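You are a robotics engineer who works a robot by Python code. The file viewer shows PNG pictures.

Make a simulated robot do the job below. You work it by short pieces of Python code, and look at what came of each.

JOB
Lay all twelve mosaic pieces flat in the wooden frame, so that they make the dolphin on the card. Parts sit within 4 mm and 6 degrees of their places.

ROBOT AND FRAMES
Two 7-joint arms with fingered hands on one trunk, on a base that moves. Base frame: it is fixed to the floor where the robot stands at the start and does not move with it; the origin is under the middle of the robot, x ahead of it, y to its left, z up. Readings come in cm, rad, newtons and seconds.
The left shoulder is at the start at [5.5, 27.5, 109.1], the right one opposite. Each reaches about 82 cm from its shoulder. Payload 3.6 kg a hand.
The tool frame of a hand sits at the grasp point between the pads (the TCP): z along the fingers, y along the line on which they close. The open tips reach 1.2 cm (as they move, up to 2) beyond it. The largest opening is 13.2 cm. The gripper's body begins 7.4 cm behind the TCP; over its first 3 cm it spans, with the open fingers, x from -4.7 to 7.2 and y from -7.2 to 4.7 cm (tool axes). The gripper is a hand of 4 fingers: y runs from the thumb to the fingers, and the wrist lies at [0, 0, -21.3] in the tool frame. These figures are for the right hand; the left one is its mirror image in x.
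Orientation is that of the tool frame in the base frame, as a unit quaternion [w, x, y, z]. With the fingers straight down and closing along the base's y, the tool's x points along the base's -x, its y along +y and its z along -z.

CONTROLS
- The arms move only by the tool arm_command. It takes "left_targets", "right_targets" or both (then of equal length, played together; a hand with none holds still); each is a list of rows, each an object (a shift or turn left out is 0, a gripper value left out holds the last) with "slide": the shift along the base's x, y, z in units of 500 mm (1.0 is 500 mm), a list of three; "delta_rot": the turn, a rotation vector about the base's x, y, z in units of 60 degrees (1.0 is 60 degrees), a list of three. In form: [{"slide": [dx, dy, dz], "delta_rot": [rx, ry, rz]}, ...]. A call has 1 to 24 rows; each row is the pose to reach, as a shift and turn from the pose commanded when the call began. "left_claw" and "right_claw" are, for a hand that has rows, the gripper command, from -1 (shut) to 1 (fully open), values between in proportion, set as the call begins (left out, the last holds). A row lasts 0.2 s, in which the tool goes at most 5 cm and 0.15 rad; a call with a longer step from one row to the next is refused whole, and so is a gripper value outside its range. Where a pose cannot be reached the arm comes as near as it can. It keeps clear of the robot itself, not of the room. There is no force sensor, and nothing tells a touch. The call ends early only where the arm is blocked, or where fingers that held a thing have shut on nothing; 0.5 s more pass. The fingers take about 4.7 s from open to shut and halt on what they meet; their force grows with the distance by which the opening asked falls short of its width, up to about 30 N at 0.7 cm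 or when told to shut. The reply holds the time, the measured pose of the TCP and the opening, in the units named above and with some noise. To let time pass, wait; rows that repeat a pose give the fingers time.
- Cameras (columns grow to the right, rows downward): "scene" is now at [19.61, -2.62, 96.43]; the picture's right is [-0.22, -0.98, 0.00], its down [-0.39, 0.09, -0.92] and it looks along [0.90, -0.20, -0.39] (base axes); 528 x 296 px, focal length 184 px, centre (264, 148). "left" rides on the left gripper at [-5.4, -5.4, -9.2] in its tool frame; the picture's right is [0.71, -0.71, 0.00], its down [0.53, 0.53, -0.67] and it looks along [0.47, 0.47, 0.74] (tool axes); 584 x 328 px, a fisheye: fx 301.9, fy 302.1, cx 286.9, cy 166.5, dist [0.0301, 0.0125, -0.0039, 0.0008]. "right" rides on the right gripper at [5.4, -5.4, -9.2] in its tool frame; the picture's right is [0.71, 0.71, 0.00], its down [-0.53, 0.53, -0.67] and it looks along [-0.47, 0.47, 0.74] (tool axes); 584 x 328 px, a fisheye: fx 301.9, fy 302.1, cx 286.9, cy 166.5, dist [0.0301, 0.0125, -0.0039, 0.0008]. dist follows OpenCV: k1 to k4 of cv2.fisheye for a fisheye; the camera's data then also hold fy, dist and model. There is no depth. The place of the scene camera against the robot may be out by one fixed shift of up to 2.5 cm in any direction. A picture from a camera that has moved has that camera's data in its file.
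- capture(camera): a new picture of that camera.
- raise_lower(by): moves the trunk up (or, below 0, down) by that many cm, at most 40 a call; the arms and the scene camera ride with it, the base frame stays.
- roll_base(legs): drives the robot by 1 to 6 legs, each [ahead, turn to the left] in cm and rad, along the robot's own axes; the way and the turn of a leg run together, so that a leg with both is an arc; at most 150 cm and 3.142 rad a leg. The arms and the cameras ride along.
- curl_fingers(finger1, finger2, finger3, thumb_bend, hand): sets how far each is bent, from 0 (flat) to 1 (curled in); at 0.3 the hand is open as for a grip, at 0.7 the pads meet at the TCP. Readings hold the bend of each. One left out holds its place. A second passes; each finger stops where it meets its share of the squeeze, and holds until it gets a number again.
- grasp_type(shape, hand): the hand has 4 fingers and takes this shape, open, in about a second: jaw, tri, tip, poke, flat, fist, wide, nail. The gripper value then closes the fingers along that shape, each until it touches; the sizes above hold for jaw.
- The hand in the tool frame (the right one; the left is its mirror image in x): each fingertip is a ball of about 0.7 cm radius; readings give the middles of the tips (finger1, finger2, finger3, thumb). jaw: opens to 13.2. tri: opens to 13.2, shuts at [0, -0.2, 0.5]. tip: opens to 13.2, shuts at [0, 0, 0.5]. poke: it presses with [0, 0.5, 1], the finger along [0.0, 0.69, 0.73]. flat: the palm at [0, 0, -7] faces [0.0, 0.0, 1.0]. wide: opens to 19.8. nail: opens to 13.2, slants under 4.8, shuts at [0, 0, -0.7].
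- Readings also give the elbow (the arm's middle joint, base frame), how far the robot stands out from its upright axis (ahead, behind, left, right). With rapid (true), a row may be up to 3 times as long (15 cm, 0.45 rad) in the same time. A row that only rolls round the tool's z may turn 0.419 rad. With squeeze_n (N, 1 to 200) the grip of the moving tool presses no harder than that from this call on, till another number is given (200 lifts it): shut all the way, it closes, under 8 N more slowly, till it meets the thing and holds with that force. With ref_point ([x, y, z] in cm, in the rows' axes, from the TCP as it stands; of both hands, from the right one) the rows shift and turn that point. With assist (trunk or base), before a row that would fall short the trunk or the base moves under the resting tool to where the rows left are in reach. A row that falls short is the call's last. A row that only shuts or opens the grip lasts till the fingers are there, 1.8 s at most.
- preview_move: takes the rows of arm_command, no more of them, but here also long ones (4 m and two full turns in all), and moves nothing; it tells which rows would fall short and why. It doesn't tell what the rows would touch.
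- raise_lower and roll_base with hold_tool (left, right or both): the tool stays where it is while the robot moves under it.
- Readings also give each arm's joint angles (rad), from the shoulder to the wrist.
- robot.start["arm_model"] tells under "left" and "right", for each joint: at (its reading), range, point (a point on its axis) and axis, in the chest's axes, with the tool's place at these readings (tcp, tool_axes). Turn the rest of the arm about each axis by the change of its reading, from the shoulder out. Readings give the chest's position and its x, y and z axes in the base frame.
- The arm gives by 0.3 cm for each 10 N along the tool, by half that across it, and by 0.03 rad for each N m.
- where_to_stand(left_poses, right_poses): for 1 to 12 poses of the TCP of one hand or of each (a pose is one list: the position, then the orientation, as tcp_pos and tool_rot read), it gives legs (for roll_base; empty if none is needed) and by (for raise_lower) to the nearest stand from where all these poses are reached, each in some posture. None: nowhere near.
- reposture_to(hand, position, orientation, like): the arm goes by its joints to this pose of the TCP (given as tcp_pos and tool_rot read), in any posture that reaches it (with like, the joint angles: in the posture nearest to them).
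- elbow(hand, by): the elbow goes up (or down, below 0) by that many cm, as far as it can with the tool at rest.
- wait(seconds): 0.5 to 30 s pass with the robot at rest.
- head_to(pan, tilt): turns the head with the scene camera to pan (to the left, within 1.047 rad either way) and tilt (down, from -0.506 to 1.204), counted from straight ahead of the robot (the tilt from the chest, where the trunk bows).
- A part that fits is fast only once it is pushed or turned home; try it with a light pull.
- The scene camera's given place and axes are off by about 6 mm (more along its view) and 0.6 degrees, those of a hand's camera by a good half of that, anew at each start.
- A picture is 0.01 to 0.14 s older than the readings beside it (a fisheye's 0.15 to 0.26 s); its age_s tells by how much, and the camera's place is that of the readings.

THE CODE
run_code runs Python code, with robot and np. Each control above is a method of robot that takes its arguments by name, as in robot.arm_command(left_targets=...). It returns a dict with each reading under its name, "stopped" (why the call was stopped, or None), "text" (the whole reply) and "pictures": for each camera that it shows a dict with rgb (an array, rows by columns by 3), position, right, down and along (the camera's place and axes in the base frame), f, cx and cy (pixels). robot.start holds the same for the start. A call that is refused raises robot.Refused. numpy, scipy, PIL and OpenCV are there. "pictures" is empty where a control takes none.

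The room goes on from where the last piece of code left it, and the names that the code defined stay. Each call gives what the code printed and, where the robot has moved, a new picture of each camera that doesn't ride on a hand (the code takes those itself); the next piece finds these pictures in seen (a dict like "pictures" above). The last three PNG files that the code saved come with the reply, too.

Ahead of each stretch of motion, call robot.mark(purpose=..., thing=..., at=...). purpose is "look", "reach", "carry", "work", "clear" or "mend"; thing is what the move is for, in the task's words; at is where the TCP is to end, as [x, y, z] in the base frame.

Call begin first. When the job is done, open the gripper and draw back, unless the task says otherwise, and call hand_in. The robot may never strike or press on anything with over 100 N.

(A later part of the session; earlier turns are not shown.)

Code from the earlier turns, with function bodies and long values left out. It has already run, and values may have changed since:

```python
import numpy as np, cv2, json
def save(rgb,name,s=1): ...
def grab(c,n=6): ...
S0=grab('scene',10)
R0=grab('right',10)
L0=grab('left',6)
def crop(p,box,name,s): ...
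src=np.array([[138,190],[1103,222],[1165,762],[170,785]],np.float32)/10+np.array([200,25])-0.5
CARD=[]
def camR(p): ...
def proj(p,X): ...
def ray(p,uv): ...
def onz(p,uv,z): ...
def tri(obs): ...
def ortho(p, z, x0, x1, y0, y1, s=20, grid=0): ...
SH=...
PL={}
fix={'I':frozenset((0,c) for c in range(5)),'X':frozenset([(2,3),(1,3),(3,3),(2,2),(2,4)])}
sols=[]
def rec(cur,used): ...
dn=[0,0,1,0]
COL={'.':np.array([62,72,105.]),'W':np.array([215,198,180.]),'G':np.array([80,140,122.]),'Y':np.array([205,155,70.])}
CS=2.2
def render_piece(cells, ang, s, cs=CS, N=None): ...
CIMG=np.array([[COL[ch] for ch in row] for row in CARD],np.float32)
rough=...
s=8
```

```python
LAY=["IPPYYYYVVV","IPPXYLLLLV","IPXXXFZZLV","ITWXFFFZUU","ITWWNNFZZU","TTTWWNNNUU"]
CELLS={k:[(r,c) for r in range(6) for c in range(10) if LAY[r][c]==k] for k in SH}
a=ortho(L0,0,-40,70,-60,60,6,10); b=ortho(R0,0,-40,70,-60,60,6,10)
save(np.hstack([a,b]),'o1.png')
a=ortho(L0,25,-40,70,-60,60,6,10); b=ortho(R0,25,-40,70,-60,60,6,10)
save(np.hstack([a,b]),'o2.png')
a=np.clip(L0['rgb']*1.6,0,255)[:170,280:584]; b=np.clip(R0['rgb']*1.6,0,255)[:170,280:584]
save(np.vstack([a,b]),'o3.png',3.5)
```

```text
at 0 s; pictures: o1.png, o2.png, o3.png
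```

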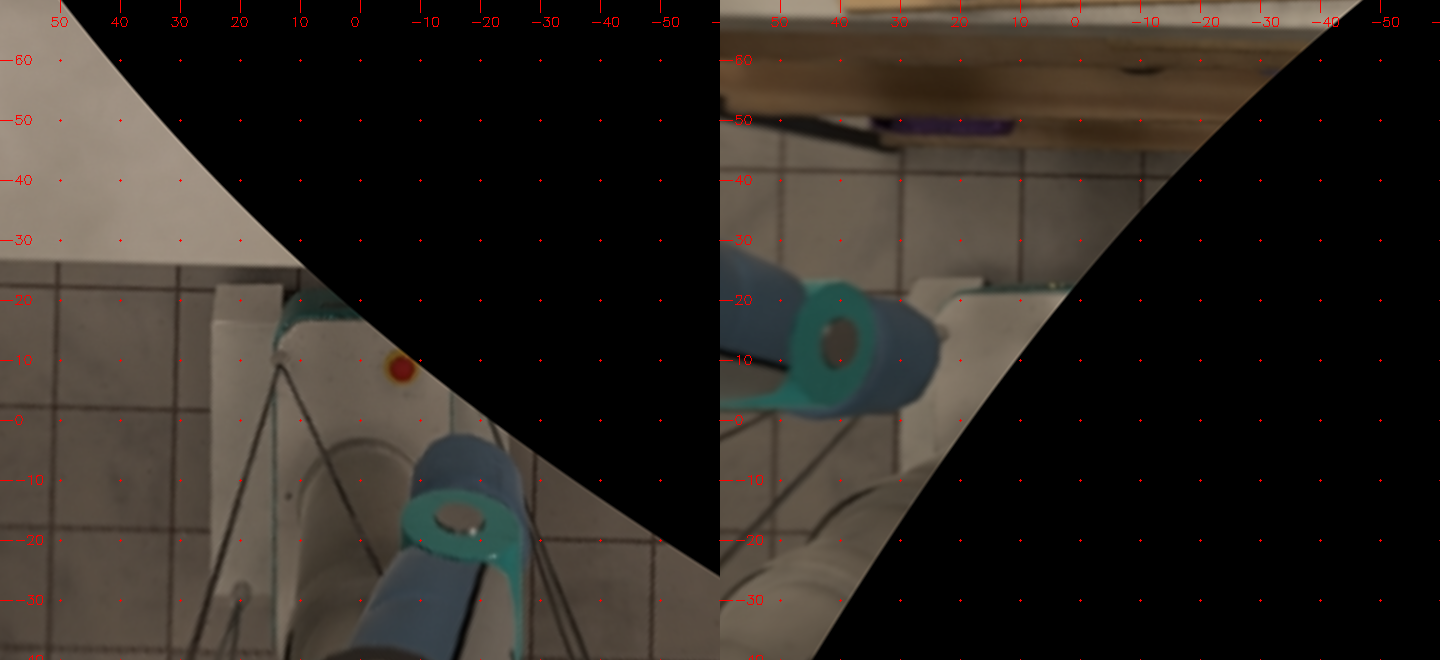

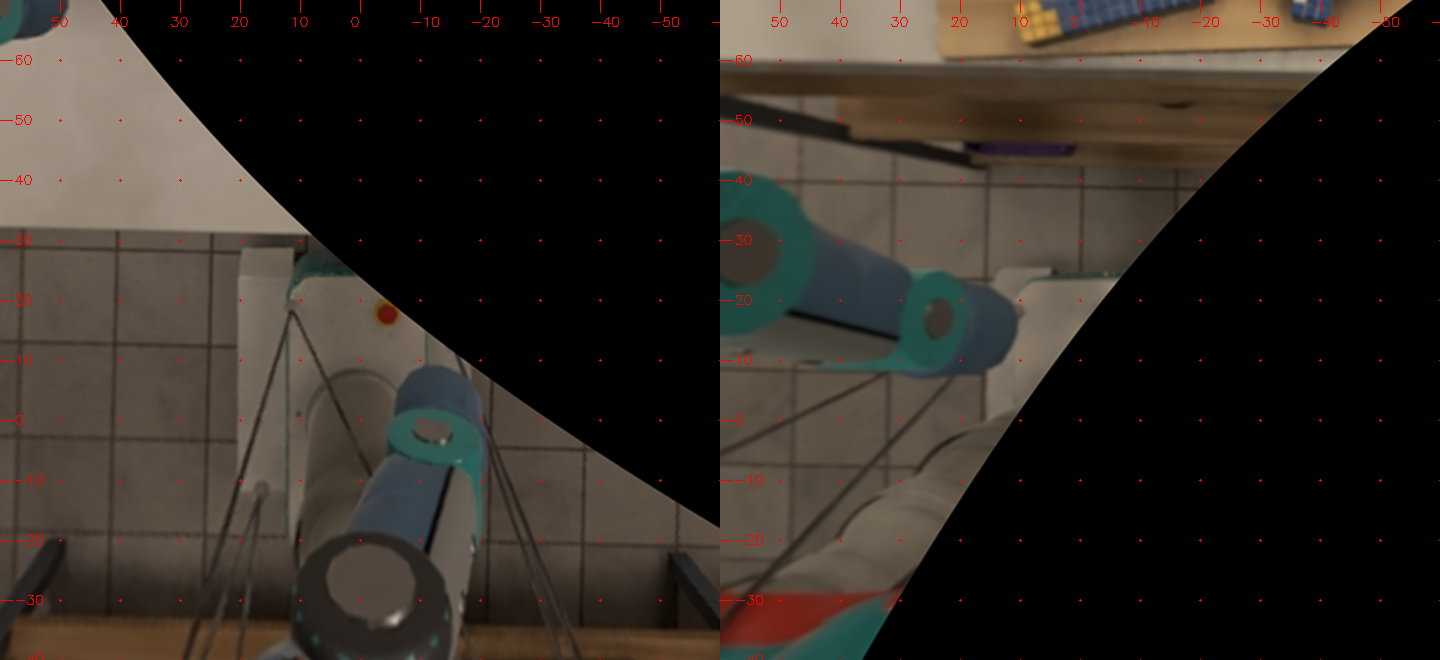

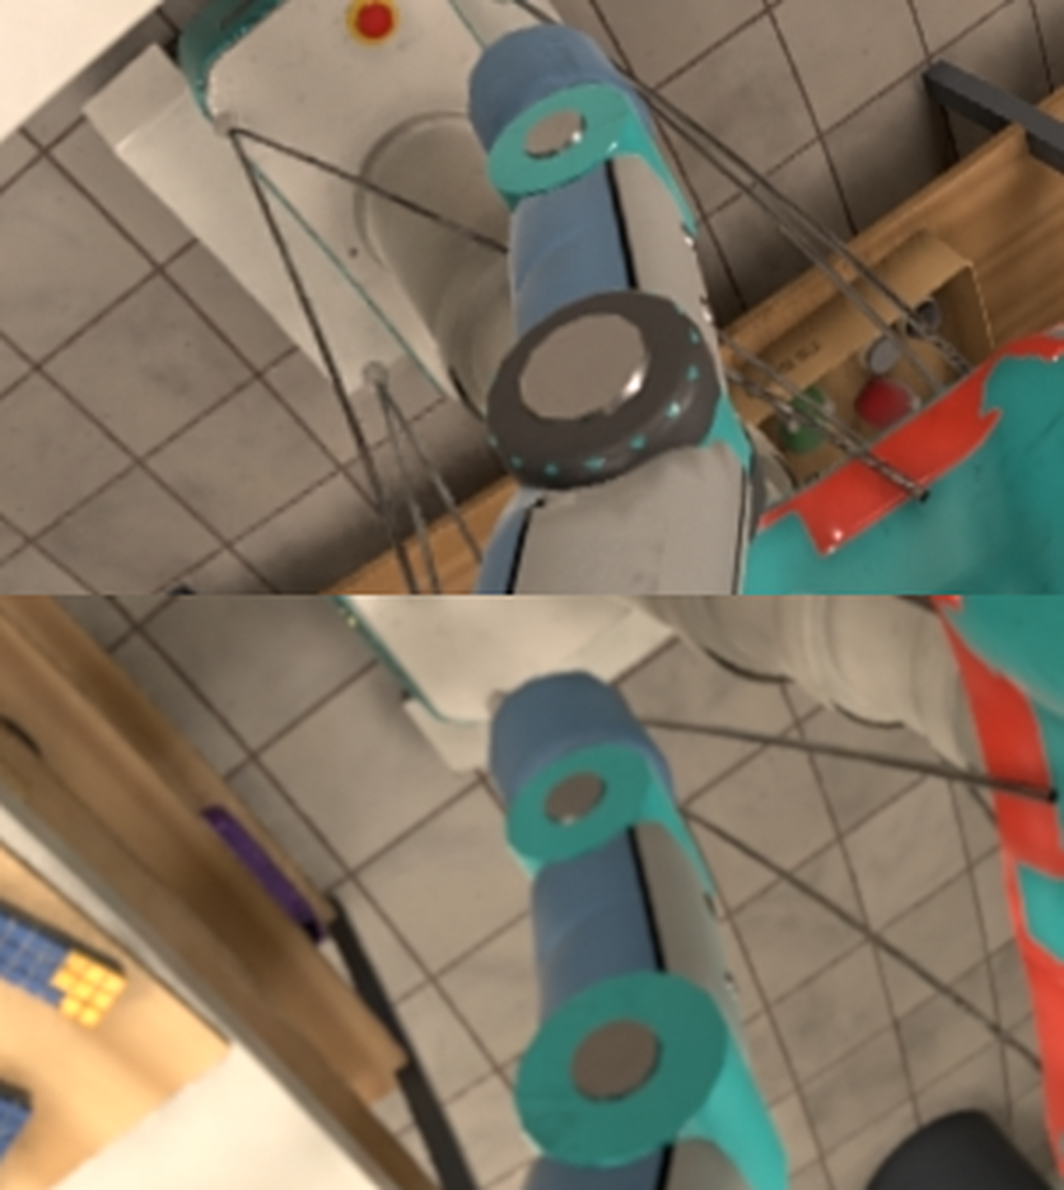

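```python
from scipy.spatial.transform import Rotation as Rot
from scipy.optimize import least_squares
print('rack feet',onz(L0,np.array([[828,425],[1365,50],[808,490]])/2.5,0))
print('table leg foot',onz(R0,np.array([[938,220]])/2.5,0),'bin',onz(R0,np.array([[1350,400]])/2.5,0))
AM=robot.start['arm_model']['right']
A_at=np.array(AM['at']);A_rng=np.array(AM['range']);A_p=np.array(AM['point']);A_ax=np.array(AM['axis']);A_ax/=np.linalg.norm(A_ax,axis=1,keepdims=True)
def rodr(a,t):
    K=np.array([[0,-a[2],a[1]],[a[2],0,-a[0]],[-a[1],a[0],0]]); return np.eye(3)+np.sin(t)*K+(1-np.cos(t))*K@K
def fk(q):
    R=np.eye(3);t=np.zeros(3);el=None
    for i in range(7):
        if i==3: el=R@A_p[3]+t
        Ri=rodr(A_ax[i],q[i]-A_at[i]); ti=A_p[i]-Ri@A_p[i]
        t=R@ti+t; R=R@Ri
    return R@np.array(AM['tcp'])+t, R@np.array(AM['tool_axes']).T, el
def Rz(a): return np.array([[np.cos(a),-np.sin(a),0],[np.sin(a),np.cos(a),0],[0,0,1.]])
RD=np.diag([-1.,1,-1])
CH_p=np.array(robot.start['chest position']);CH_R=np.array(robot.start['chest axes']).T
def chest(st):
    x,y,h,by=st; return Rz(h)@CH_p+np.array([x,y,by]),Rz(h)@CH_R
def ik(st,pos,yaw=None,q0=None):
    cp,cR=chest(st); mid=A_rng.mean(1); half=(A_rng[:,1]-A_rng[:,0])/2
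    def f(q):
        p,R,el=fk(q); p=cR@p+cp; R=cR@R; el=cR@el+cp
        e=list(p-pos)+list(30*(R[:,2]-[0,0,-1]))
        if yaw is not None: e+=list(30*(R[:,1]-Rz(yaw)[:,1]))
        return np.array(e+list(0.05*((q-mid)/half)**3)+[0.05*max(0,103-el[2])])
    if q0 is None: q0=A_at.copy(); q0[6]=0; q0[5]=1.6
    r=least_squares(f,q0,bounds=(A_rng[:,0],A_rng[:,1]),max_nfev=60)
    p,R,el=fk(r.x)
    return r.x,np.linalg.norm(r.fun[:6]),cR@el+cp,np.arctan2(-(cR@R)[0,1],(cR@R)[1,1])
pts=[(70,-57,85),(47,-55,85),(44.6,-26,85),(44.6,-26,94),(53,-20,94),(67.3,22.2,86),(70,19,86),(62,3,86),(62,3,93)]
for st in [(7.5,-7.5,1.05,20),(7.5,-7.5,1.05,8),(7,-3,0.8,8),(7,0,0.7,8),(7,0,0.7,0),(10,2,0.5,5)]:
    print(st, 'shoulder',np.round(chest(st)[1]@A_p[1]+chest(st)[0],1))
    for p in pts:
        q,e,el,yw=ik(st,np.array(p,float)); print('  ',p,np.round(q,2),round(e,2),np.round(el),round(np.degrees(yw)))
```

```text
rack feet [[-4.09914235e+01  6.31298211e+01  1.42108547e-14]
 [-4.28791660e+01 -6.85177411e+01  0.00000000e+00]
 [-5.34056212e+01  7.91677481e+01  0.00000000e+00]]
table leg foot [[ 4.51939473e+01  3.17082754e+01 -1.42108547e-14]] bin [[-14.0671239  147.78332349   0.        ]]
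(7.5, -7.5, 1.05, 20) shoulder [ 34.4 -16.5 128.5]
   (70, -57, 85) [-0.16  1.55 -1.9   0.9  -2.35 -0.83  0.35] 0.0 [ 59. -37. 124.] -176
   (47, -55, 85) [-0.48  1.64 -1.76  1.72 -1.54 -0.71 -0.23] 0.0 [ 58. -39. 128.] 150
   (44.6, -26, 85) [-1.03  1.41 -0.31  2.47 -2.82  0.85 -0.73] 0.0 [ 53. -44. 127.] -111
   (44.6, -26, 94) [ 1.07  2.25 -2.57  2.51 -2.75  0.39 -0.15] 5.01 [ 54. -39. 140.] -148
   (53, -20, 94) [-0.68  2.33 -0.55  2.51 -2.86  0.33 -0.01] 0.75 [ 60. -23. 143.] -108
   (67.3, 22.2, 86) [ 1.15  0.86 -1.44  1.04 -1.57  1.12  0.28] 0.0 [ 62.  -3. 120.] 158
   (70, 19, 86) [ 1.09  0.94 -1.38  1.08 -1.59  1.12  0.38] 0.0 [ 63.  -6. 120.] 148
   (62, 3, 86) [ 0.78  1.39 -1.3   1.9  -1.88  1.01 -0.3 ] 0.0 [ 65. -21. 123.] -149
   (62, 3, 93) [ 0.87  1.52 -1.26  2.03 -1.76  1.11 -0.32] 0.0 [ 65. -22. 128.] -148
(7.5, -7.5, 1.05, 8) shoulder [ 34.4 -16.5 116.5]
   (70, -57, 85) [ 1.7   2.57 -2.57  1.09 -1.01  1.04 -2.65] 1.6 [ 47. -45. 121.] -138
   (47, -55, 85) [-0.56  1.91 -1.89  1.92 -1.72 -0.9  -0.27] 0.0 [ 59. -35. 124.] 157
   (44.6, -26, 85) [ 1.26  2.57 -2.57  2.51 -2.12  0.55  3.  ] 6.24 [ 45. -44. 128.] -11
   (44.6, -26, 94) [-0.27  2.57 -1.57  2.51  0.95  0.43  2.67] 9.62 [ 54. -23. 139.] -153
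   (53, -20, 94) [ 0.55  2.57 -1.34  2.51 -1.13  0.63  3.  ] 4.38 [ 48. -34. 138.] -26
   (67.3, 22.2, 86) [ 1.28  1.04 -1.34  1.28 -1.56  1.34  0.57] 0.0 [ 64.  -6. 114.] 146
   (70, 19, 86) [ 1.3   1.14 -1.43  1.31 -1.48  1.27  0.19] 0.0 [ 65.  -8. 115.] 164
   (62, 3, 86) [ 0.96  1.61 -1.23  2.1  -1.65  1.18 -0.34] 0.0 [ 65. -23. 119.] -148
   (62, 3, 93) [ 1.12  1.71 -1.21  2.14 -1.49  1.29 -0.36] 0.0 [ 64. -25. 122.] -149
(7, -3, 0.8, 8) shoulder [ 30.9 -18.4 116.5]
   (70, -57, 85) [-0.13  1.91 -1.35  1.03 -0.02  0.88 -0.19] 0.0 [ 52. -41. 122.] 59
   (47, -55, 85) [ 0.42  2.25 -2.27  1.88  0.57  0.41 -0.65] 0.0 [ 46. -41. 132.] 35
   (44.6, -26, 85) [-0.62  2.41 -0.62  2.51 -2.86  0.19  0.05] 4.57 [ 54. -29. 133.] -125
   (44.6, -26, 94) [ 0.58  2.57 -1.41  2.51 -1.09  0.65  3.  ] 7.09 [ 39. -39. 138.] -44
   (53, -20, 94) [ 0.08  2.57 -0.73  2.51 -1.08  0.5  -1.64] 0.88 [ 45. -32. 140.] -116
   (67.3, 22.2, 86) [ 1.43  0.71 -1.44  1.01 -1.5   1.34  0.2 ] 0.0 [ 59.  -5. 114.] 157
   (70, 19, 86) [ 1.31  0.78 -1.24  1.04 -1.64  1.42  0.66] 0.0 [ 60.  -8. 112.] 128
   (62, 3, 86) [ 1.26  1.34 -1.45  1.93 -1.62  1.21 -0.28] 0.0 [ 62. -24. 118.] -158
   (62, 3, 93) [ 1.44  1.43 -1.48  1.98 -1.48  1.3  -0.27] 0.0 [ 61. -25. 122.] -161
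(7, 0, 0.7, 8) shoulder [ 29.2 -17.7 116.5]
   (70, -57, 85) [-0.02  1.81 -1.15  0.85 -0.38  1.    0.21] 0.0 [ 49. -42. 120.] 46
   (47, -55, 85) [ 0.61  2.29 -2.23  1.81 -0.03  0.4  -0.24] 0.0 [ 40. -43. 132.] 42
   (44.6, -26, 85) [-0.62  2.47 -0.58  2.51 -2.86  0.18  0.06] 2.97 [ 51. -29. 134.] -128
   (44.6, -26, 94) [ 0.37  2.57 -1.19  2.51 -1.02  0.56  3.  ] 5.41 [ 38. -36. 139.] -47
   (53, -20, 94) [ 0.71  2.26 -1.07  2.51 -1.4   0.93 -0.53] 0.0 [ 43. -41. 132.] -169
   (67.3, 22.2, 86) [ 1.49  0.63 -1.54  0.96 -1.43  1.31  0.2 ] 0.0 [ 57.  -4. 114.] 153
   (70, 19, 86) [ 1.42  0.71 -1.43  0.98 -1.51  1.35  0.17] 0.0 [ 58.  -7. 114.] 152
   (62, 3, 86) [ 1.31  1.27 -1.49  1.89 -1.62  1.22 -0.27] 0.0 [ 60. -24. 117.] -163
   (62, 3, 93) [ 1.49  1.35 -1.51  1.94 -1.47  1.3  -0.28] 0.0 [ 59. -25. 122.] -164
(7, 0, 0.7, 0) shoulder [ 29.2 -17.7 108.5]
   (70, -57, 85) [ 0.02  1.99 -1.25  0.92 -0.28  1.1  -0.24] 0.0 [ 48. -41. 117.] 70
   (47, -55, 85) [ 0.25  2.45 -1.95  1.87  0.13  0.58 -0.51] 0.0 [ 40. -38. 129.] 50
   (44.6, -26, 85) [ 0.19  2.57 -1.1   2.51 -0.97  0.44  3.  ] 5.29 [ 40. -34. 132.] -50
   (44.6, -26, 94) [ 1.72  2.57 -1.57  2.51 -1.18  1.63  2.99] 5.1 [ 32. -48. 115.] -25
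   (53, -20, 94) [ 1.2   2.34 -1.18  2.48 -1.18  1.29 -0.53] 0.0 [ 39. -44. 122.] -175
   (67.3, 22.2, 86) [ 1.53  0.69 -1.33  1.02 -1.52  1.51  0.63] 0.0 [ 58.  -5. 109.] 131
   (70, 19, 86) [ 1.47  0.76 -1.26  1.05 -1.56  1.54  0.47] 0.0 [ 59.  -8. 108.] 137
   (62, 3, 86) [ 1.52  1.36 -1.52  1.94 -1.45  1.31 -0.28] 0.0 [ 59. -25. 114.] -164
   (62, 3, 93) [ 1.72  1.4  -1.56  1.92 -1.31  1.41 -0.27] 0.0 [ 58. -25. 118.] -167
(10, 2, 0.5, 5) shoulder [ 28.2 -19.8 113.5]
   (70, -57, 85) [ 0.35  1.78 -1.03  0.93 -0.9   1.15  0.21] 0.0 [ 45. -46. 117.] 59
   (47, -55, 85) [ 0.45  2.34 -1.78  1.89 -0.49  0.48 -0.45] 0.0 [ 35. -45. 131.] 79
   (44.6, -26, 85) [-0.5   2.57 -0.39  2.51 -1.68  0.21  3.  ] 3.29 [ 46. -32. 134.] -1
   (44.6, -26, 94) [ 0.29  2.57 -0.75  2.51 -0.92  0.72  3.  ] 4.73 [ 35. -38. 137.] -44
   (53, -20, 94) [ 0.26  2.1  -0.32  2.44 -1.29  1.11 -0.51] 0.0 [ 42. -44. 127.] -170
   (67.3, 22.2, 86) [ 1.62  0.36 -1.59  0.79 -1.34  1.35  0.27] 0.0 [ 55.  -3. 113.] 144
   (70, 19, 86) [ 1.59  0.45 -1.56  0.83 -1.37  1.36  0.46] 0.0 [ 56.  -6. 113.] 130
   (62, 3, 86) [ 1.5   1.06 -1.56  1.83 -1.54  1.25 -0.24] 0.0 [ 59. -24. 116.] -166
   (62, 3, 93) [ 1.62  1.12 -1.51  1.86 -1.41  1.36  0.57] 0.0 [ 58. -25. 120.] 146
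at 0 s; pictures: none, as the robot has not moved
```

```python
# card outline in the scene picture
uvc=np.array([[42,50],[1165,92],[1250,835],[80,875]])/10+np.array([200,25])-0.5
uvi=src.astype(float)
def f(v):
    x,y,yaw,lean,t,z0=v
    ex=np.array([np.sin(yaw),-np.cos(yaw),0]); up=np.array([np.cos(yaw)*np.sin(lean),np.sin(yaw)*np.sin(lean),np.cos(lean)])
    o=np.array([x,y,z0]); P=np.array([o+18*t*up,o+18*t*up+30*t*ex,o+30*t*ex,o])
    return np.r_[(proj(S0,P)-uvi).ravel(),(x-77.5)*3]
r=least_squares(f,[77,-2,0,0.3,1,86]); print(np.round(r.x,3),np.round(r.fun,2))
crop(R0,(130,0,360,190),'a.png',6)
crop(R0,(0,180,400,328),'b.png',3.6)
```

```text
[ 7.7500e+01 -8.8500e-01 -5.1000e-02  5.1300e-01  1.0550e+00  8.6961e+01] [-0.11  0.6  -0.01 -0.65  0.01 -0.24  0.1   0.21 -0.  ]
at 0 s; pictures: a.png, b.png
```

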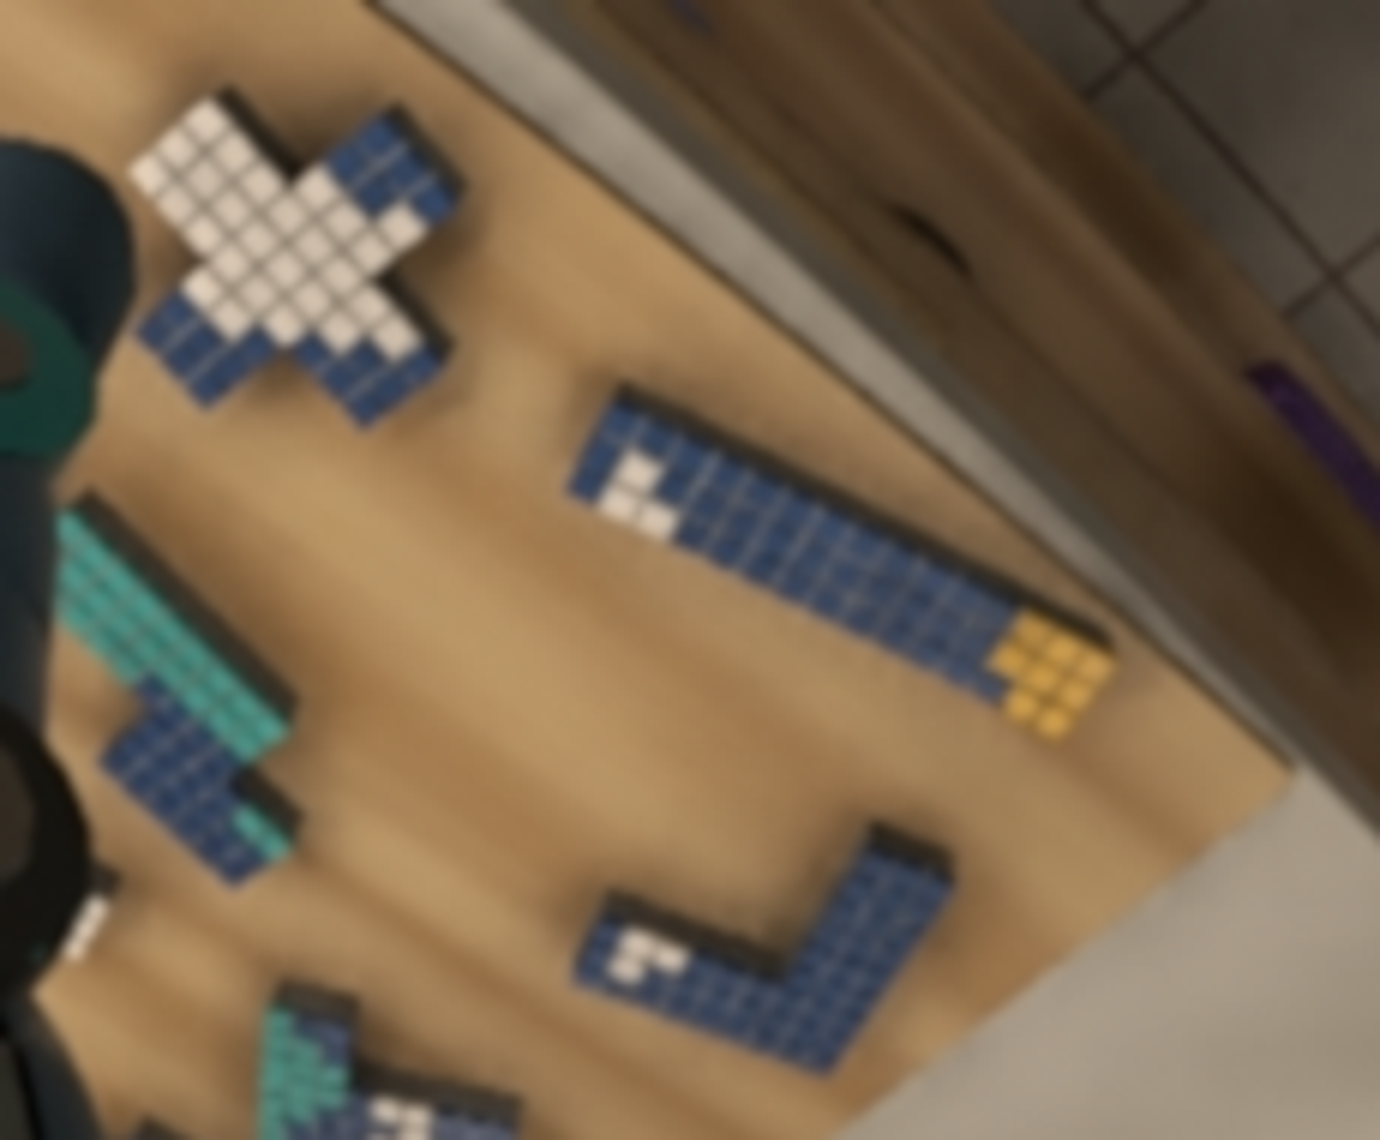

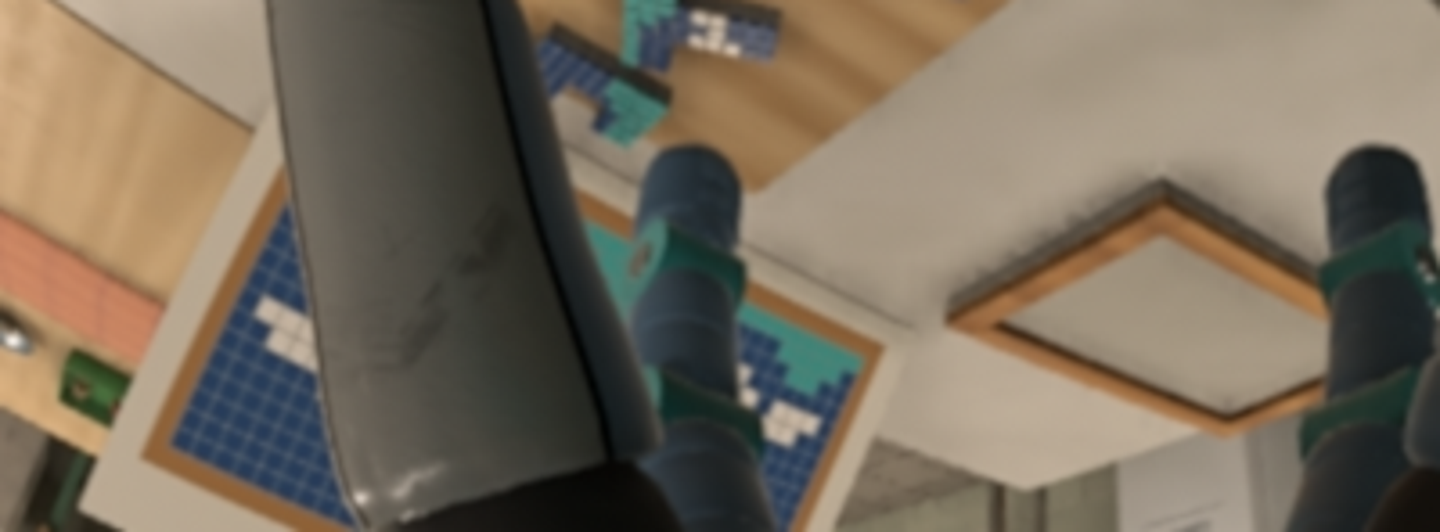

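```python
LOG=[];VIEWS={'R0':R0}
def q2R(q): return Rot.from_quat([q[1],q[2],q[3],q[0]]).as_matrix()
def yaw_of(R): return np.arctan2(-R[0,1],R[1,1])
def wrap(a): return (a+np.pi)%(2*np.pi)-np.pi
ST={'pos':np.array(robot.start['right_tcp_pos'],float),'yaw':0.0,'last':robot.start}
R0['rd']={k:v for k,v in robot.start.items() if k not in('pictures','text')}
def rep(r):
    ST['last']=r; LOG.append({**{k:v for k,v in r.items() if k not in('pictures','text')},'cmd':ST['pos'].copy(),'cmdyaw':ST['yaw']})
    R=q2R(r['right_tool_rot'])
    print('t',r['t'],'stop',r['stopped'],'| tcp',r['right_tcp_pos'],'cmd',np.round(ST['pos'],2),'yaw %.2f cmd %.2f'%(np.degrees(yaw_of(R)),np.degrees(ST['yaw'])),'zax',np.round(R[:2,2],4),'w',r['right_width'])
    print('   q',r['right_joint angles'],'tips',r['right_fingertips'],'chest',r['chest position'])
def claw(w): return float(np.clip(w/13.2*2-1,-1,1))
def mkrows(P,Y):
    return [{'slide':[float(v) for v in (p-ST['pos'])/50],'delta_rot':[0,0,float((y-ST['yaw'])/np.radians(60))]} for p,y in zip(P,Y)]
def send(P,Y,w=None,**kw):
    if w is not None: kw['right_claw']=claw(w)
    r=robot.arm_command(right_targets=mkrows(P,Y),**kw)
    ST['pos']=np.array(P[-1],float); ST['yaw']=float(Y[-1]); rep(r); return r
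def line(pos,yaw=None,step=4.0,astep=0.14,nmin=1):
    pos=np.array(pos,float); yaw=ST['yaw'] if yaw is None else yaw
    n=max(nmin,int(np.ceil(np.linalg.norm(pos-ST['pos'])/step)),int(np.ceil(abs(yaw-ST['yaw'])/astep)))
    s=np.arange(1,n+1)/n
    return [ST['pos']+(pos-ST['pos'])*a for a in s],[ST['yaw']+(yaw-ST['yaw'])*a for a in s]
def look(name,n=6,show=True):
    v=grab('right',n); v['rd']=LOG[-1] if LOG else None; VIEWS[name]=v
    if show: save(np.clip(v['rgb'],0,255),name+'.png',2.4)
    return v
robot.mark(purpose='reach',thing='mosaic piece I (sun)',at=[44.6,-26,85])
r=robot.grasp_type(shape='nail',hand='right'); rep(r); print(r['text'])
v=look('R1')
P,Y=line([41,-28.5,100],np.radians(50))
print(robot.preview_move(right_targets=mkrows(P,Y))['text'])
```

```text
t 0.9 stop None | tcp [36.81, -31.08, 106.39] cmd [ 36.81 -31.11 106.43] yaw -0.00 cmd 0.00 zax [-0.002  0.   ] w 13.2
   q [1.449, 1.372, -0.703, 2.012, -1.145, 1.981, 2.669] tips [[9.35, 0.06, -0.83], [0.0, 7.26, 0.38], [-9.31, 0.01, -0.81], [-0.02, -7.31, 0.44]] chest [1.57, -0.12, 106.92]
t: 0.9
left_tcp_pos: [45.38, 9.62, 106.61]
left_tool_rot: [-0.001, -0.001, 1.0, 0.0]
left_width: 13.19
left_shape: jaw
left_bend: [0.3, 0.3, 0.3, 0.3]
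left_fingertips: [[-7.32, 0.03, 0.51], [0.04, 7.24, 0.55], [7.31, 0.03, 0.46], [-0.04, -7.36, 0.48]]
left_joint angles: [1.81, 0.71, -1.038, 1.52, -1.304, 1.89, -0.298]
left_elbow: [34.52, 34.68, 118.32]
right_tcp_pos: [36.81, -31.08, 106.39]
right_tool_rot: [-0.001, 0.0, 1.0, 0.0]
right_width: 13.2
right_shape: nail
right_bend: [0.07, 0.3, 0.07, 0.24]
right_fingertips: [[9.35, 0.06, -0.83], [0.0, 7.26, 0.38], [-9.31, 0.01, -0.81], [-0.02, -7.31, 0.44]]
right_joint angles: [1.449, 1.372, -0.703, 2.012, -1.145, 1.981, 2.669]
right_elbow: [22.67, -53.05, 115.17]
trunk travel left (down, up): [-34.6, 33.0]
robot x, y, heading: [0.03, 0.54, -0.001]
stands out: [53.4, 25.2, 41.6, 60.0]
chest position: [1.57, -0.12, 106.92]
chest axes: [[0.9978, 0.0, -0.0659], [0.0, 1.0, 0.0], [0.0659, 0.0, 0.9978]]
head pan, tilt: [-0.218, 0.405]
every row is in reach
right fingertips at the last pose, as now bent (base frame): [[35.0, -35.7, 101.0], [35.5, -23.9, 99.7], [47.1, -21.3, 100.9], [46.6, -33.2, 99.7]]
at 1 s; pictures: scene, R1.png
```

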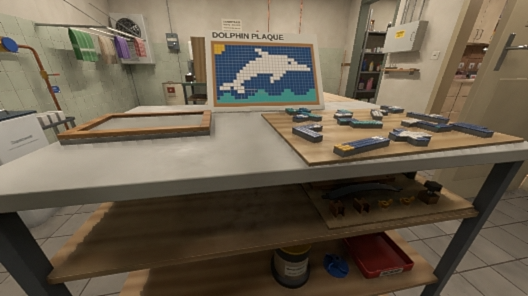

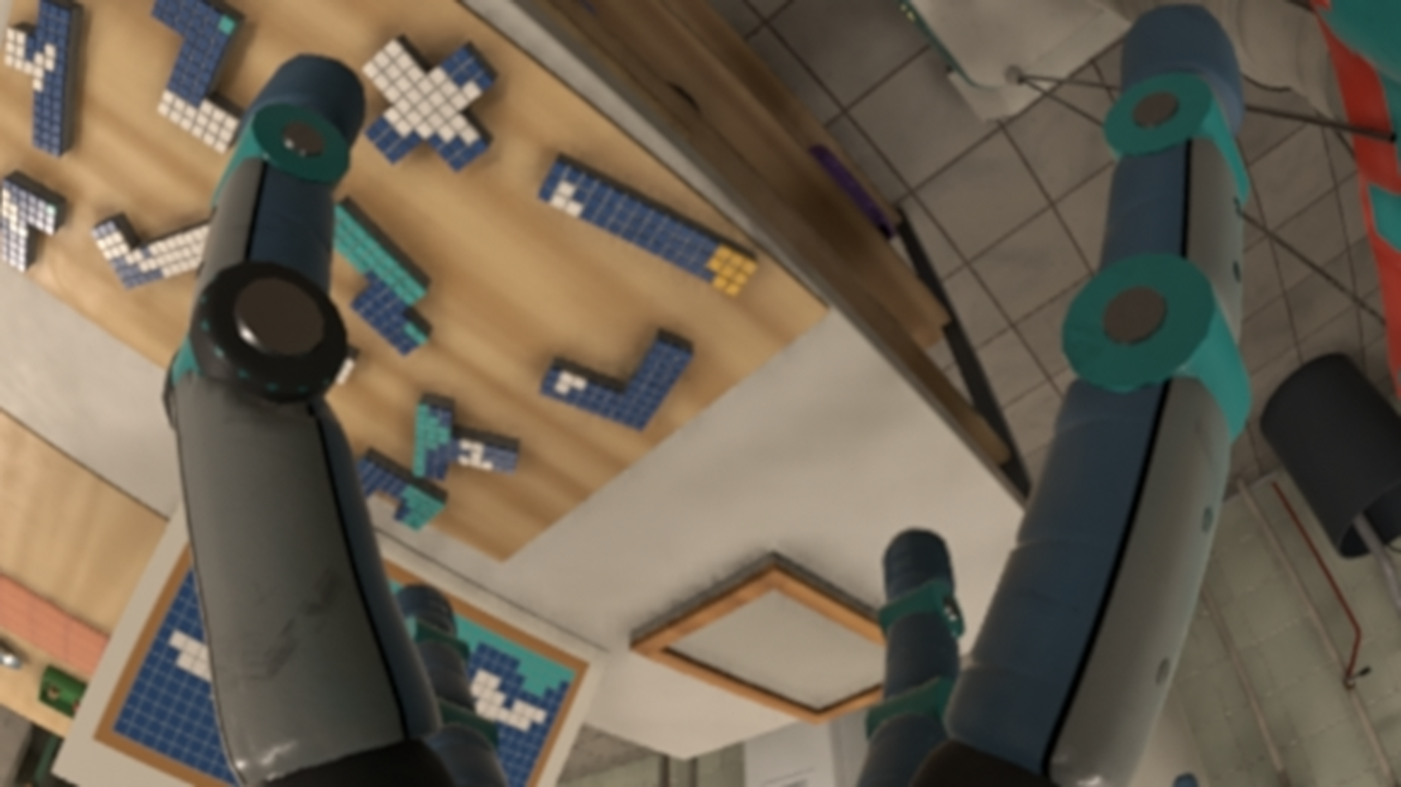

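```python
r=send(P,Y,w=3.4)
v=look('R2')
P,Y=line([44.6,-26,91.5],np.radians(104))
r=send(P,Y)
v=look('R3')
```

```text
t 3.4 stop None | tcp [41.2, -28.6, 100.3] cmd [ 41.  -28.5 100. ] yaw 49.90 cmd 50.00 zax [ 0.0008 -0.0018] w 3.34
   q [1.447, 1.279, -0.908, 1.976, -1.302, 1.822, 1.768] tips [[9.45, -0.06, -0.77], [0.02, 2.25, -0.7], [-9.45, 0.1, -0.84], [-0.05, -2.39, -0.67]] chest [1.42, -0.01, 107.02]
t 5.3 stop None | tcp [44.51, -26.31, 91.64] cmd [ 44.6 -26.   91.5] yaw 104.06 cmd 104.00 zax [-0.0035  0.0053] w 3.37
   q [1.295, 1.126, -0.96, 1.909, -1.515, 1.719, 0.81] tips [[9.45, -0.06, -0.77], [-0.04, 2.26, -0.72], [-9.45, 0.1, -0.84], [-0.05, -2.39, -0.67]] chest [1.42, -0.03, 107.02]
at 5 s; pictures: scene, R2.png, R3.png
```

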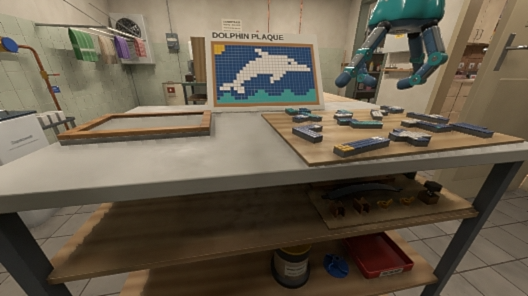

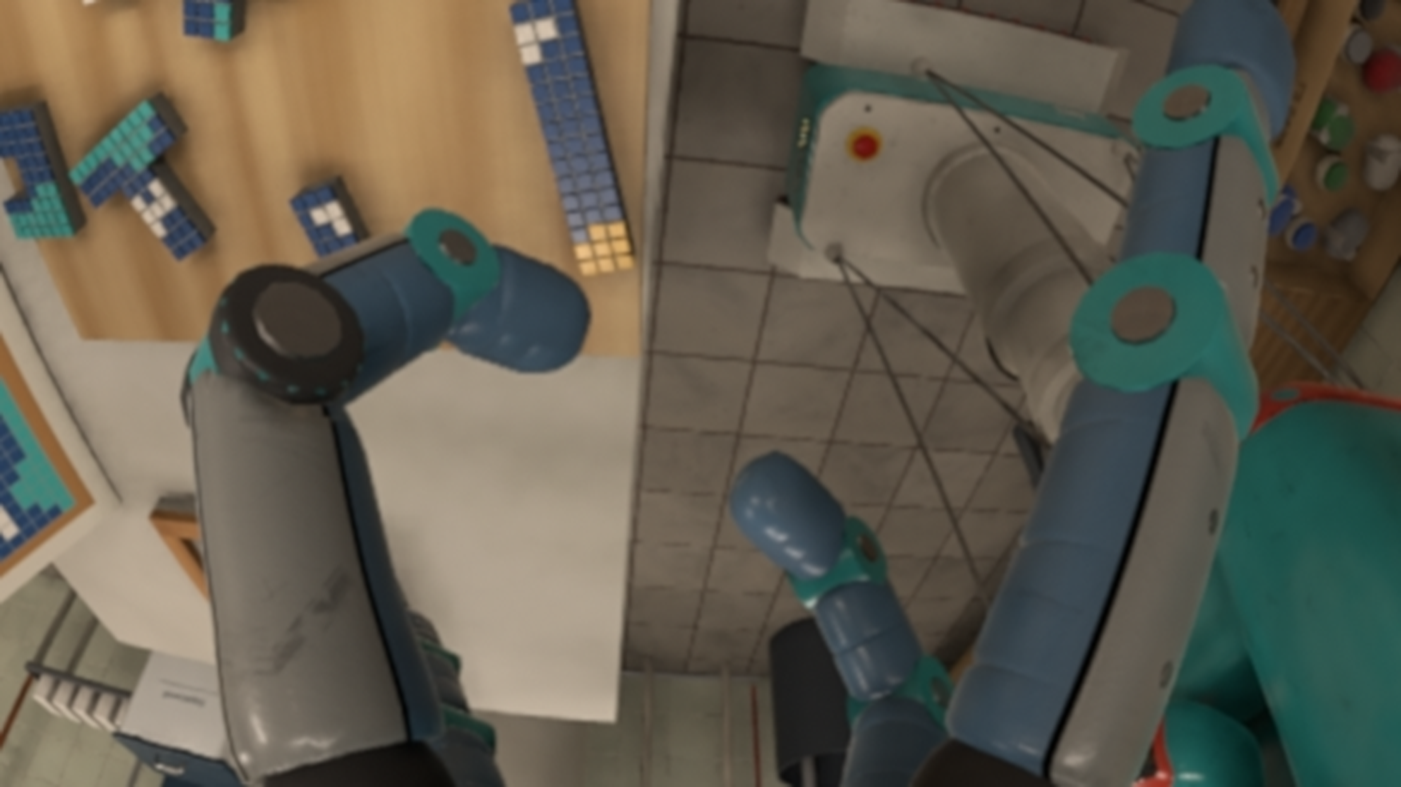

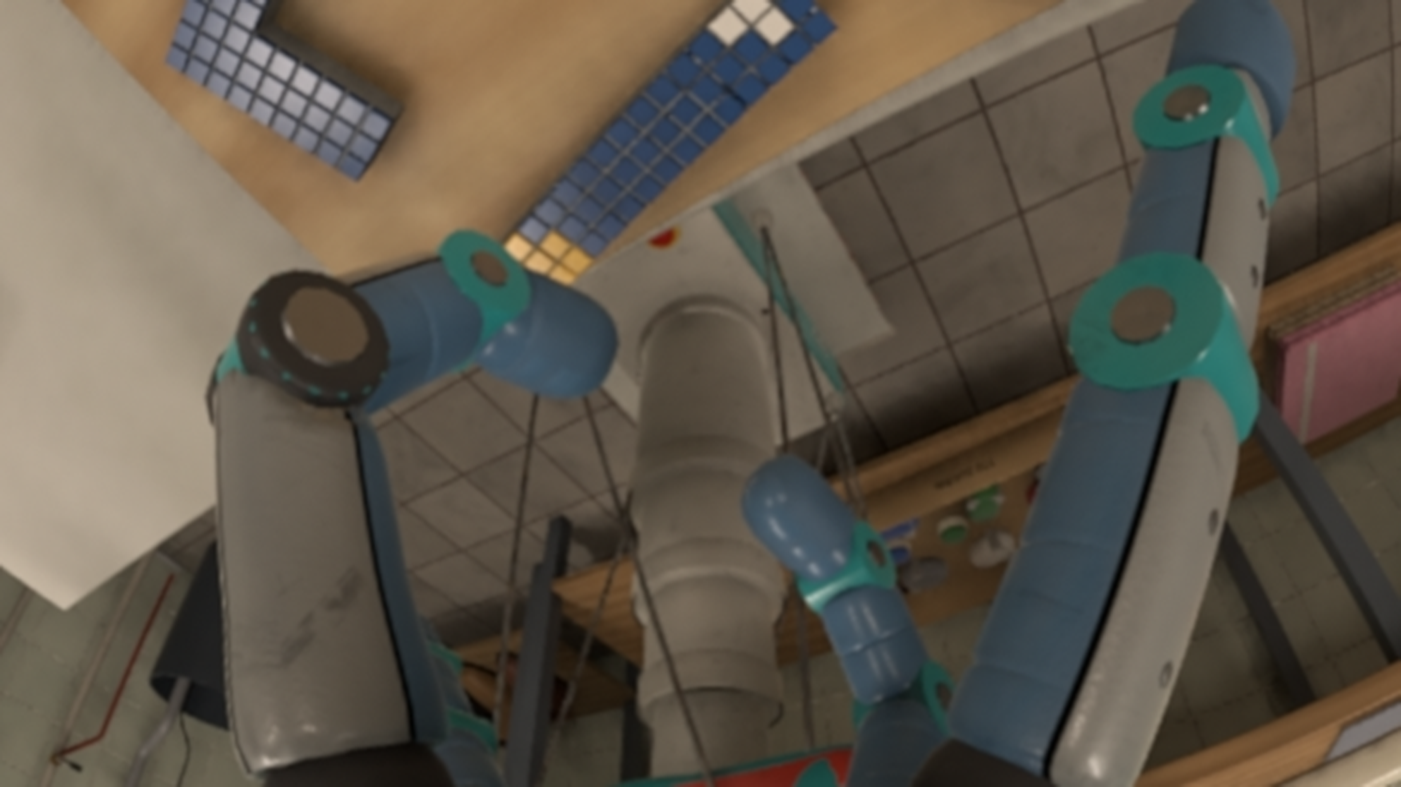

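```python
v=look('R3b',8,False); R3=VIEWS['R3']
print(R3['position'],v['position'],R3['pos_sd'],v['pos_sd'],VIEWS['R2']['pos_sd'],R3['along'],v['along'])
print(np.abs(v['rgb']-R3['rgb']).mean())
a=cv2.cvtColor(R3['rgb'],cv2.COLOR_RGB2GRAY)[:90,60:360]; b=cv2.cvtColor(v['rgb'],cv2.COLOR_RGB2GRAY)[:90,60:360]
print(cv2.phaseCorrelate(a,b))
r=robot.capture(camera='right'); print(r['text'],r.keys())
crop(v,(160,80,410,310),'a.png',5)
S1=grab('scene',6); crop(S1,(300,0,470,165),'b.png',7)
```

```text
[ 51.03 -30.13 100.84] [ 51.03 -30.13 100.84] [0.00000000e+00 0.00000000e+00 1.42108547e-14] [0.00000000e+00 0.00000000e+00 1.42108547e-14] [7.10542736e-15 0.00000000e+00 0.00000000e+00] [-0.5739  0.346  -0.7422] [-0.5739  0.346  -0.7422]
0.78297263
((0.006333887428951357, 0.01886420533689659), 0.998640261332194)
taken dict_keys(['stopped', 'text', 'taken', 'pictures'])
at 5 s; pictures: a.png, b.png
```

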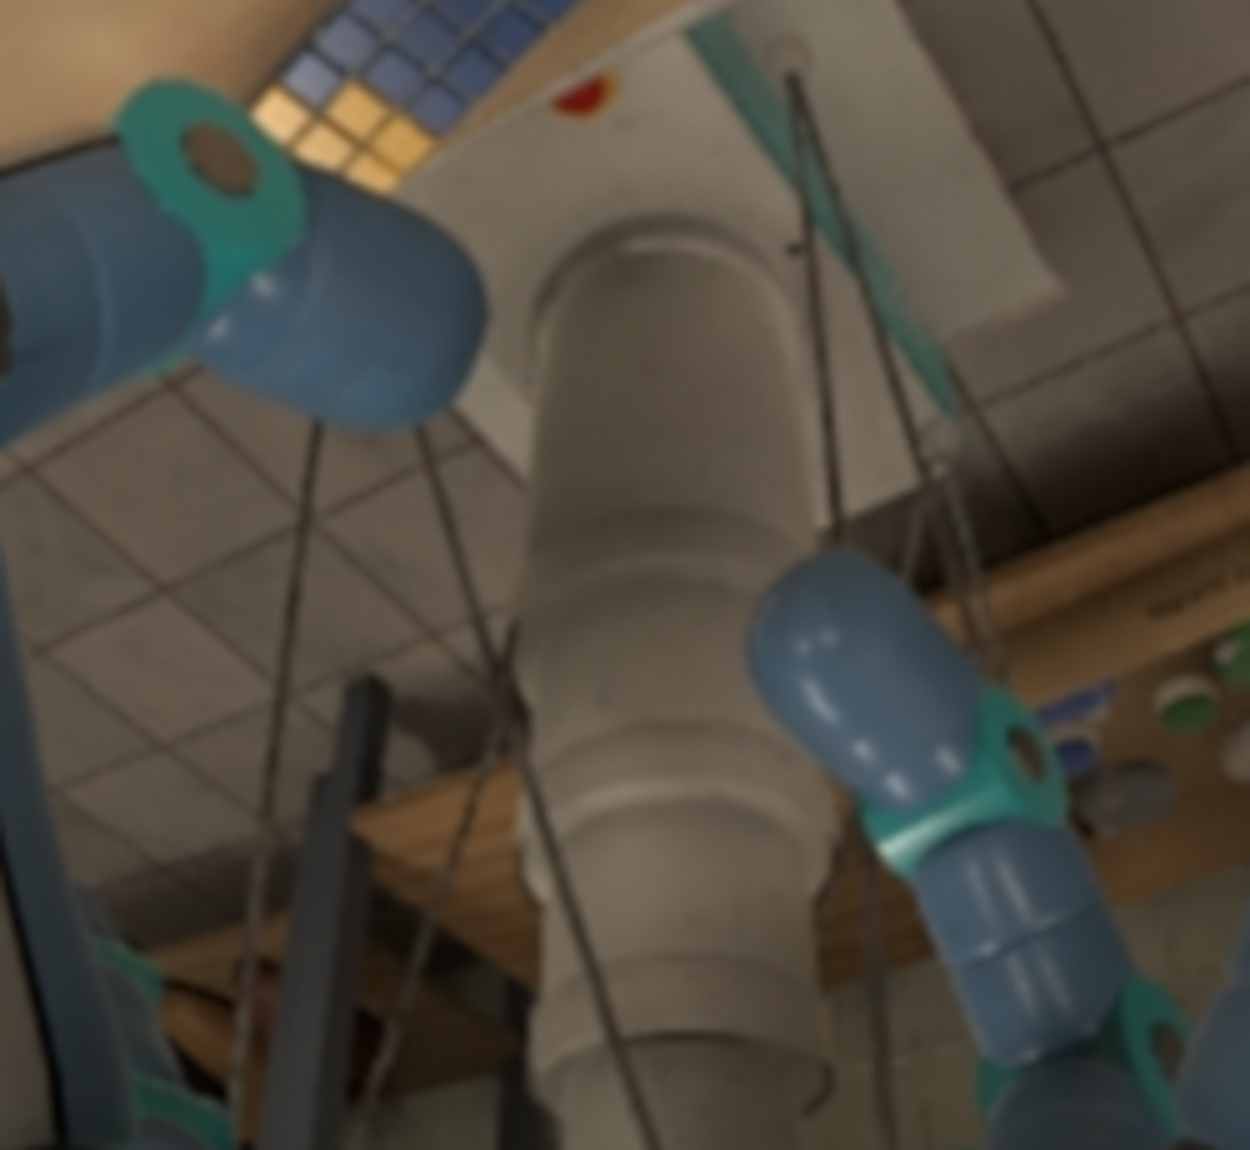

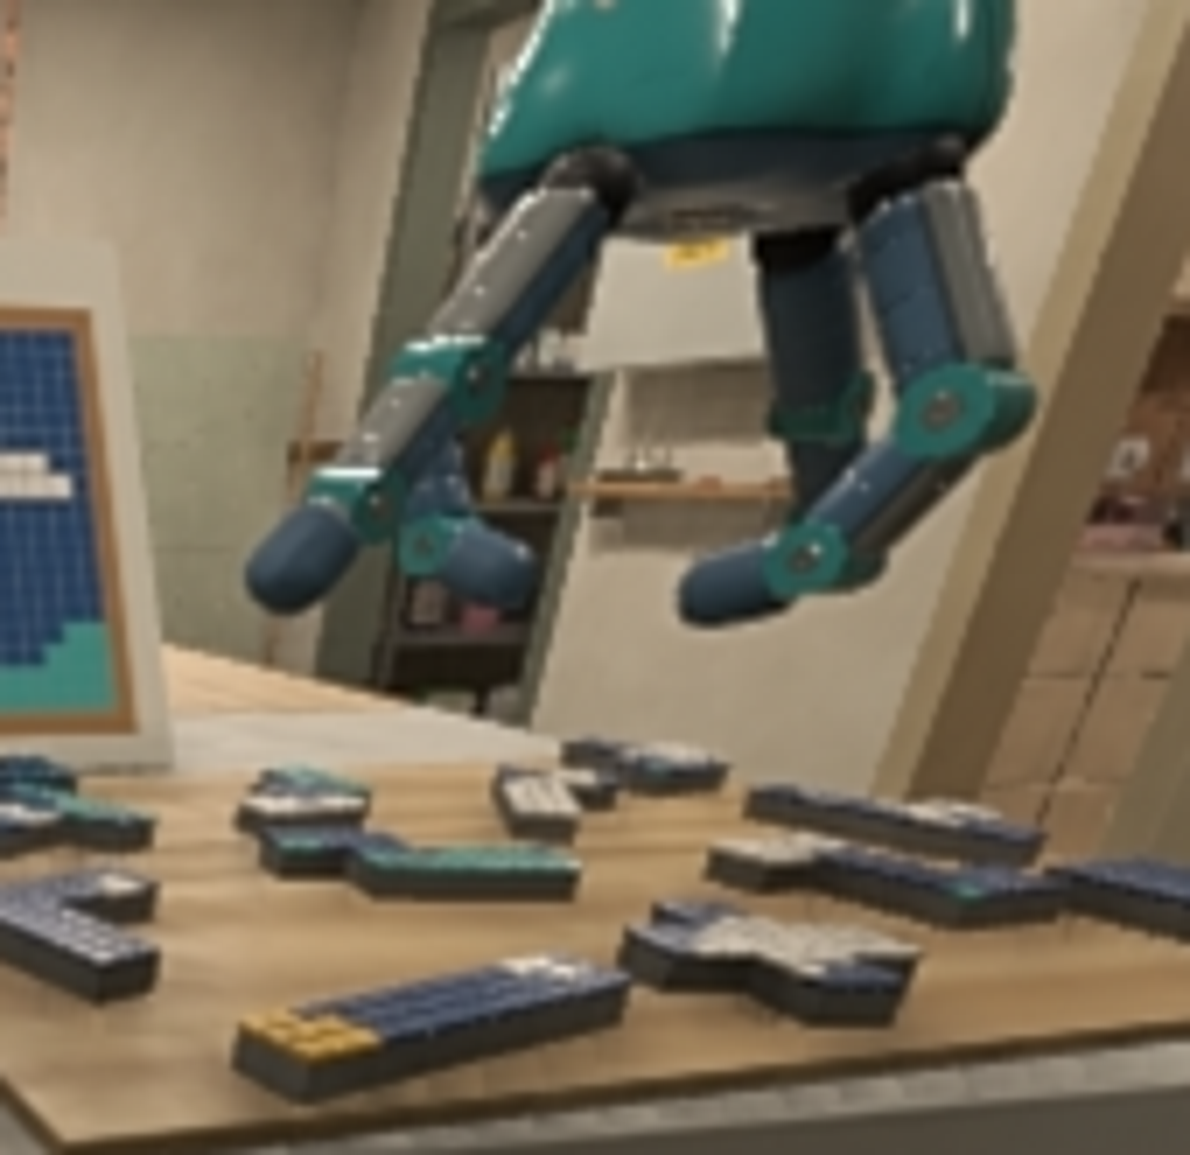

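```python
r=robot.wait(seconds=0.5); rep(r)
v=look('R3c',8,False)
print(v['position'],v['along'])
b=cv2.cvtColor(v['rgb'],cv2.COLOR_RGB2GRAY)[:90,60:360]
print(cv2.phaseCorrelate(a,b))
```

```text
t 5.8 stop None | tcp [44.5, -26.29, 91.6] cmd [ 44.6 -26.   91.5] yaw 103.97 cmd 104.00 zax [-0.0035  0.0053] w 3.37
   q [1.295, 1.127, -0.96, 1.909, -1.515, 1.719, 0.813] tips [[9.45, -0.06, -0.77], [-0.04, 2.26, -0.72], [-9.45, 0.1, -0.84], [-0.05, -2.39, -0.67]] chest [1.43, -0.01, 107.02]
[ 50.94 -30.2  100.67] [-0.5733  0.3496 -0.741 ]
((-0.14004858804707965, -0.1979742668598945), 0.2956571581805194)
at 6 s; pictures: scene
```

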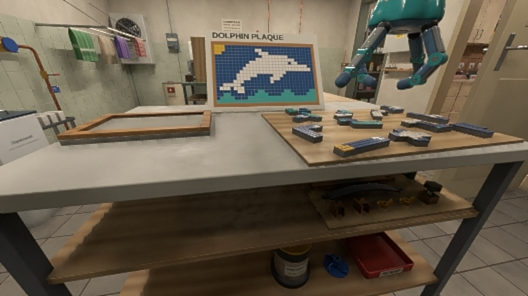

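```python
def g8(v): return cv2.cvtColor(np.clip(v['rgb'],0,255).astype(np.uint8),cv2.COLOR_RGB2GRAY)
a=g8(VIEWS['R3b']); b=g8(VIEWS['R3c'])
p0=np.array([[310,10],[280,50],[230,105],[100,20],[150,55],[277,98],[420,70],[400,210],[230,230],[476,130],[135,135]],np.float32)
p1,st,er=cv2.calcOpticalFlowPyrLK(a,b,p0,None); print(np.round(p1-p0,2))
CAM_t=np.array([5.4,-5.4,-9.2])
for k,v in VIEWS.items():
    R=q2R(v['rd']['right_tool_rot']); p=np.array(v['rd']['right_tcp_pos'])
    print(k,np.round(R.T@(v['position']-p),2),np.round(Rot.from_matrix(R.T@camR(v)).as_rotvec(),4),v['age_s'])
crop(VIEWS['R3c'],(60,0,360,125),'a.png',4.8)
save(np.hstack([ortho(VIEWS[k],84.5,40,58,-34,-15,24,5) for k in ['R1','R2','R3c']]),'o1.png')
```

```text
[[ 4.1   1.54]
 [ 2.58  0.94]
 [ 0.35  0.02]
 [ 0.7  -4.38]
 [ 0.56 -2.64]
 [-0.25  0.45]
 [-1.25 -0.63]
 [-4.23  1.78]
 [-4.42 -2.45]
 [ 0.87  0.04]
 [-0.02  0.05]]
R0 [ 5.38 -5.47 -9.07] [-0.6945 -0.2866  0.7483] 0.235
R1 [ 5.37 -5.48 -9.07] [-0.6941 -0.2856  0.7486] 0.234
R2 [ 5.5  -5.26 -9.19] [-0.6898 -0.2861  0.7481] 0.242
R3 [ 5.23 -5.38 -9.24] [-0.6906 -0.2851  0.7508] 0.257
R3b [ 5.23 -5.38 -9.24] [-0.6906 -0.2851  0.7508] 0.257
R3c [ 5.29 -5.29 -9.11] [-0.6916 -0.2877  0.752 ] 0.233
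at 6 s; pictures: a.png, o1.png
```

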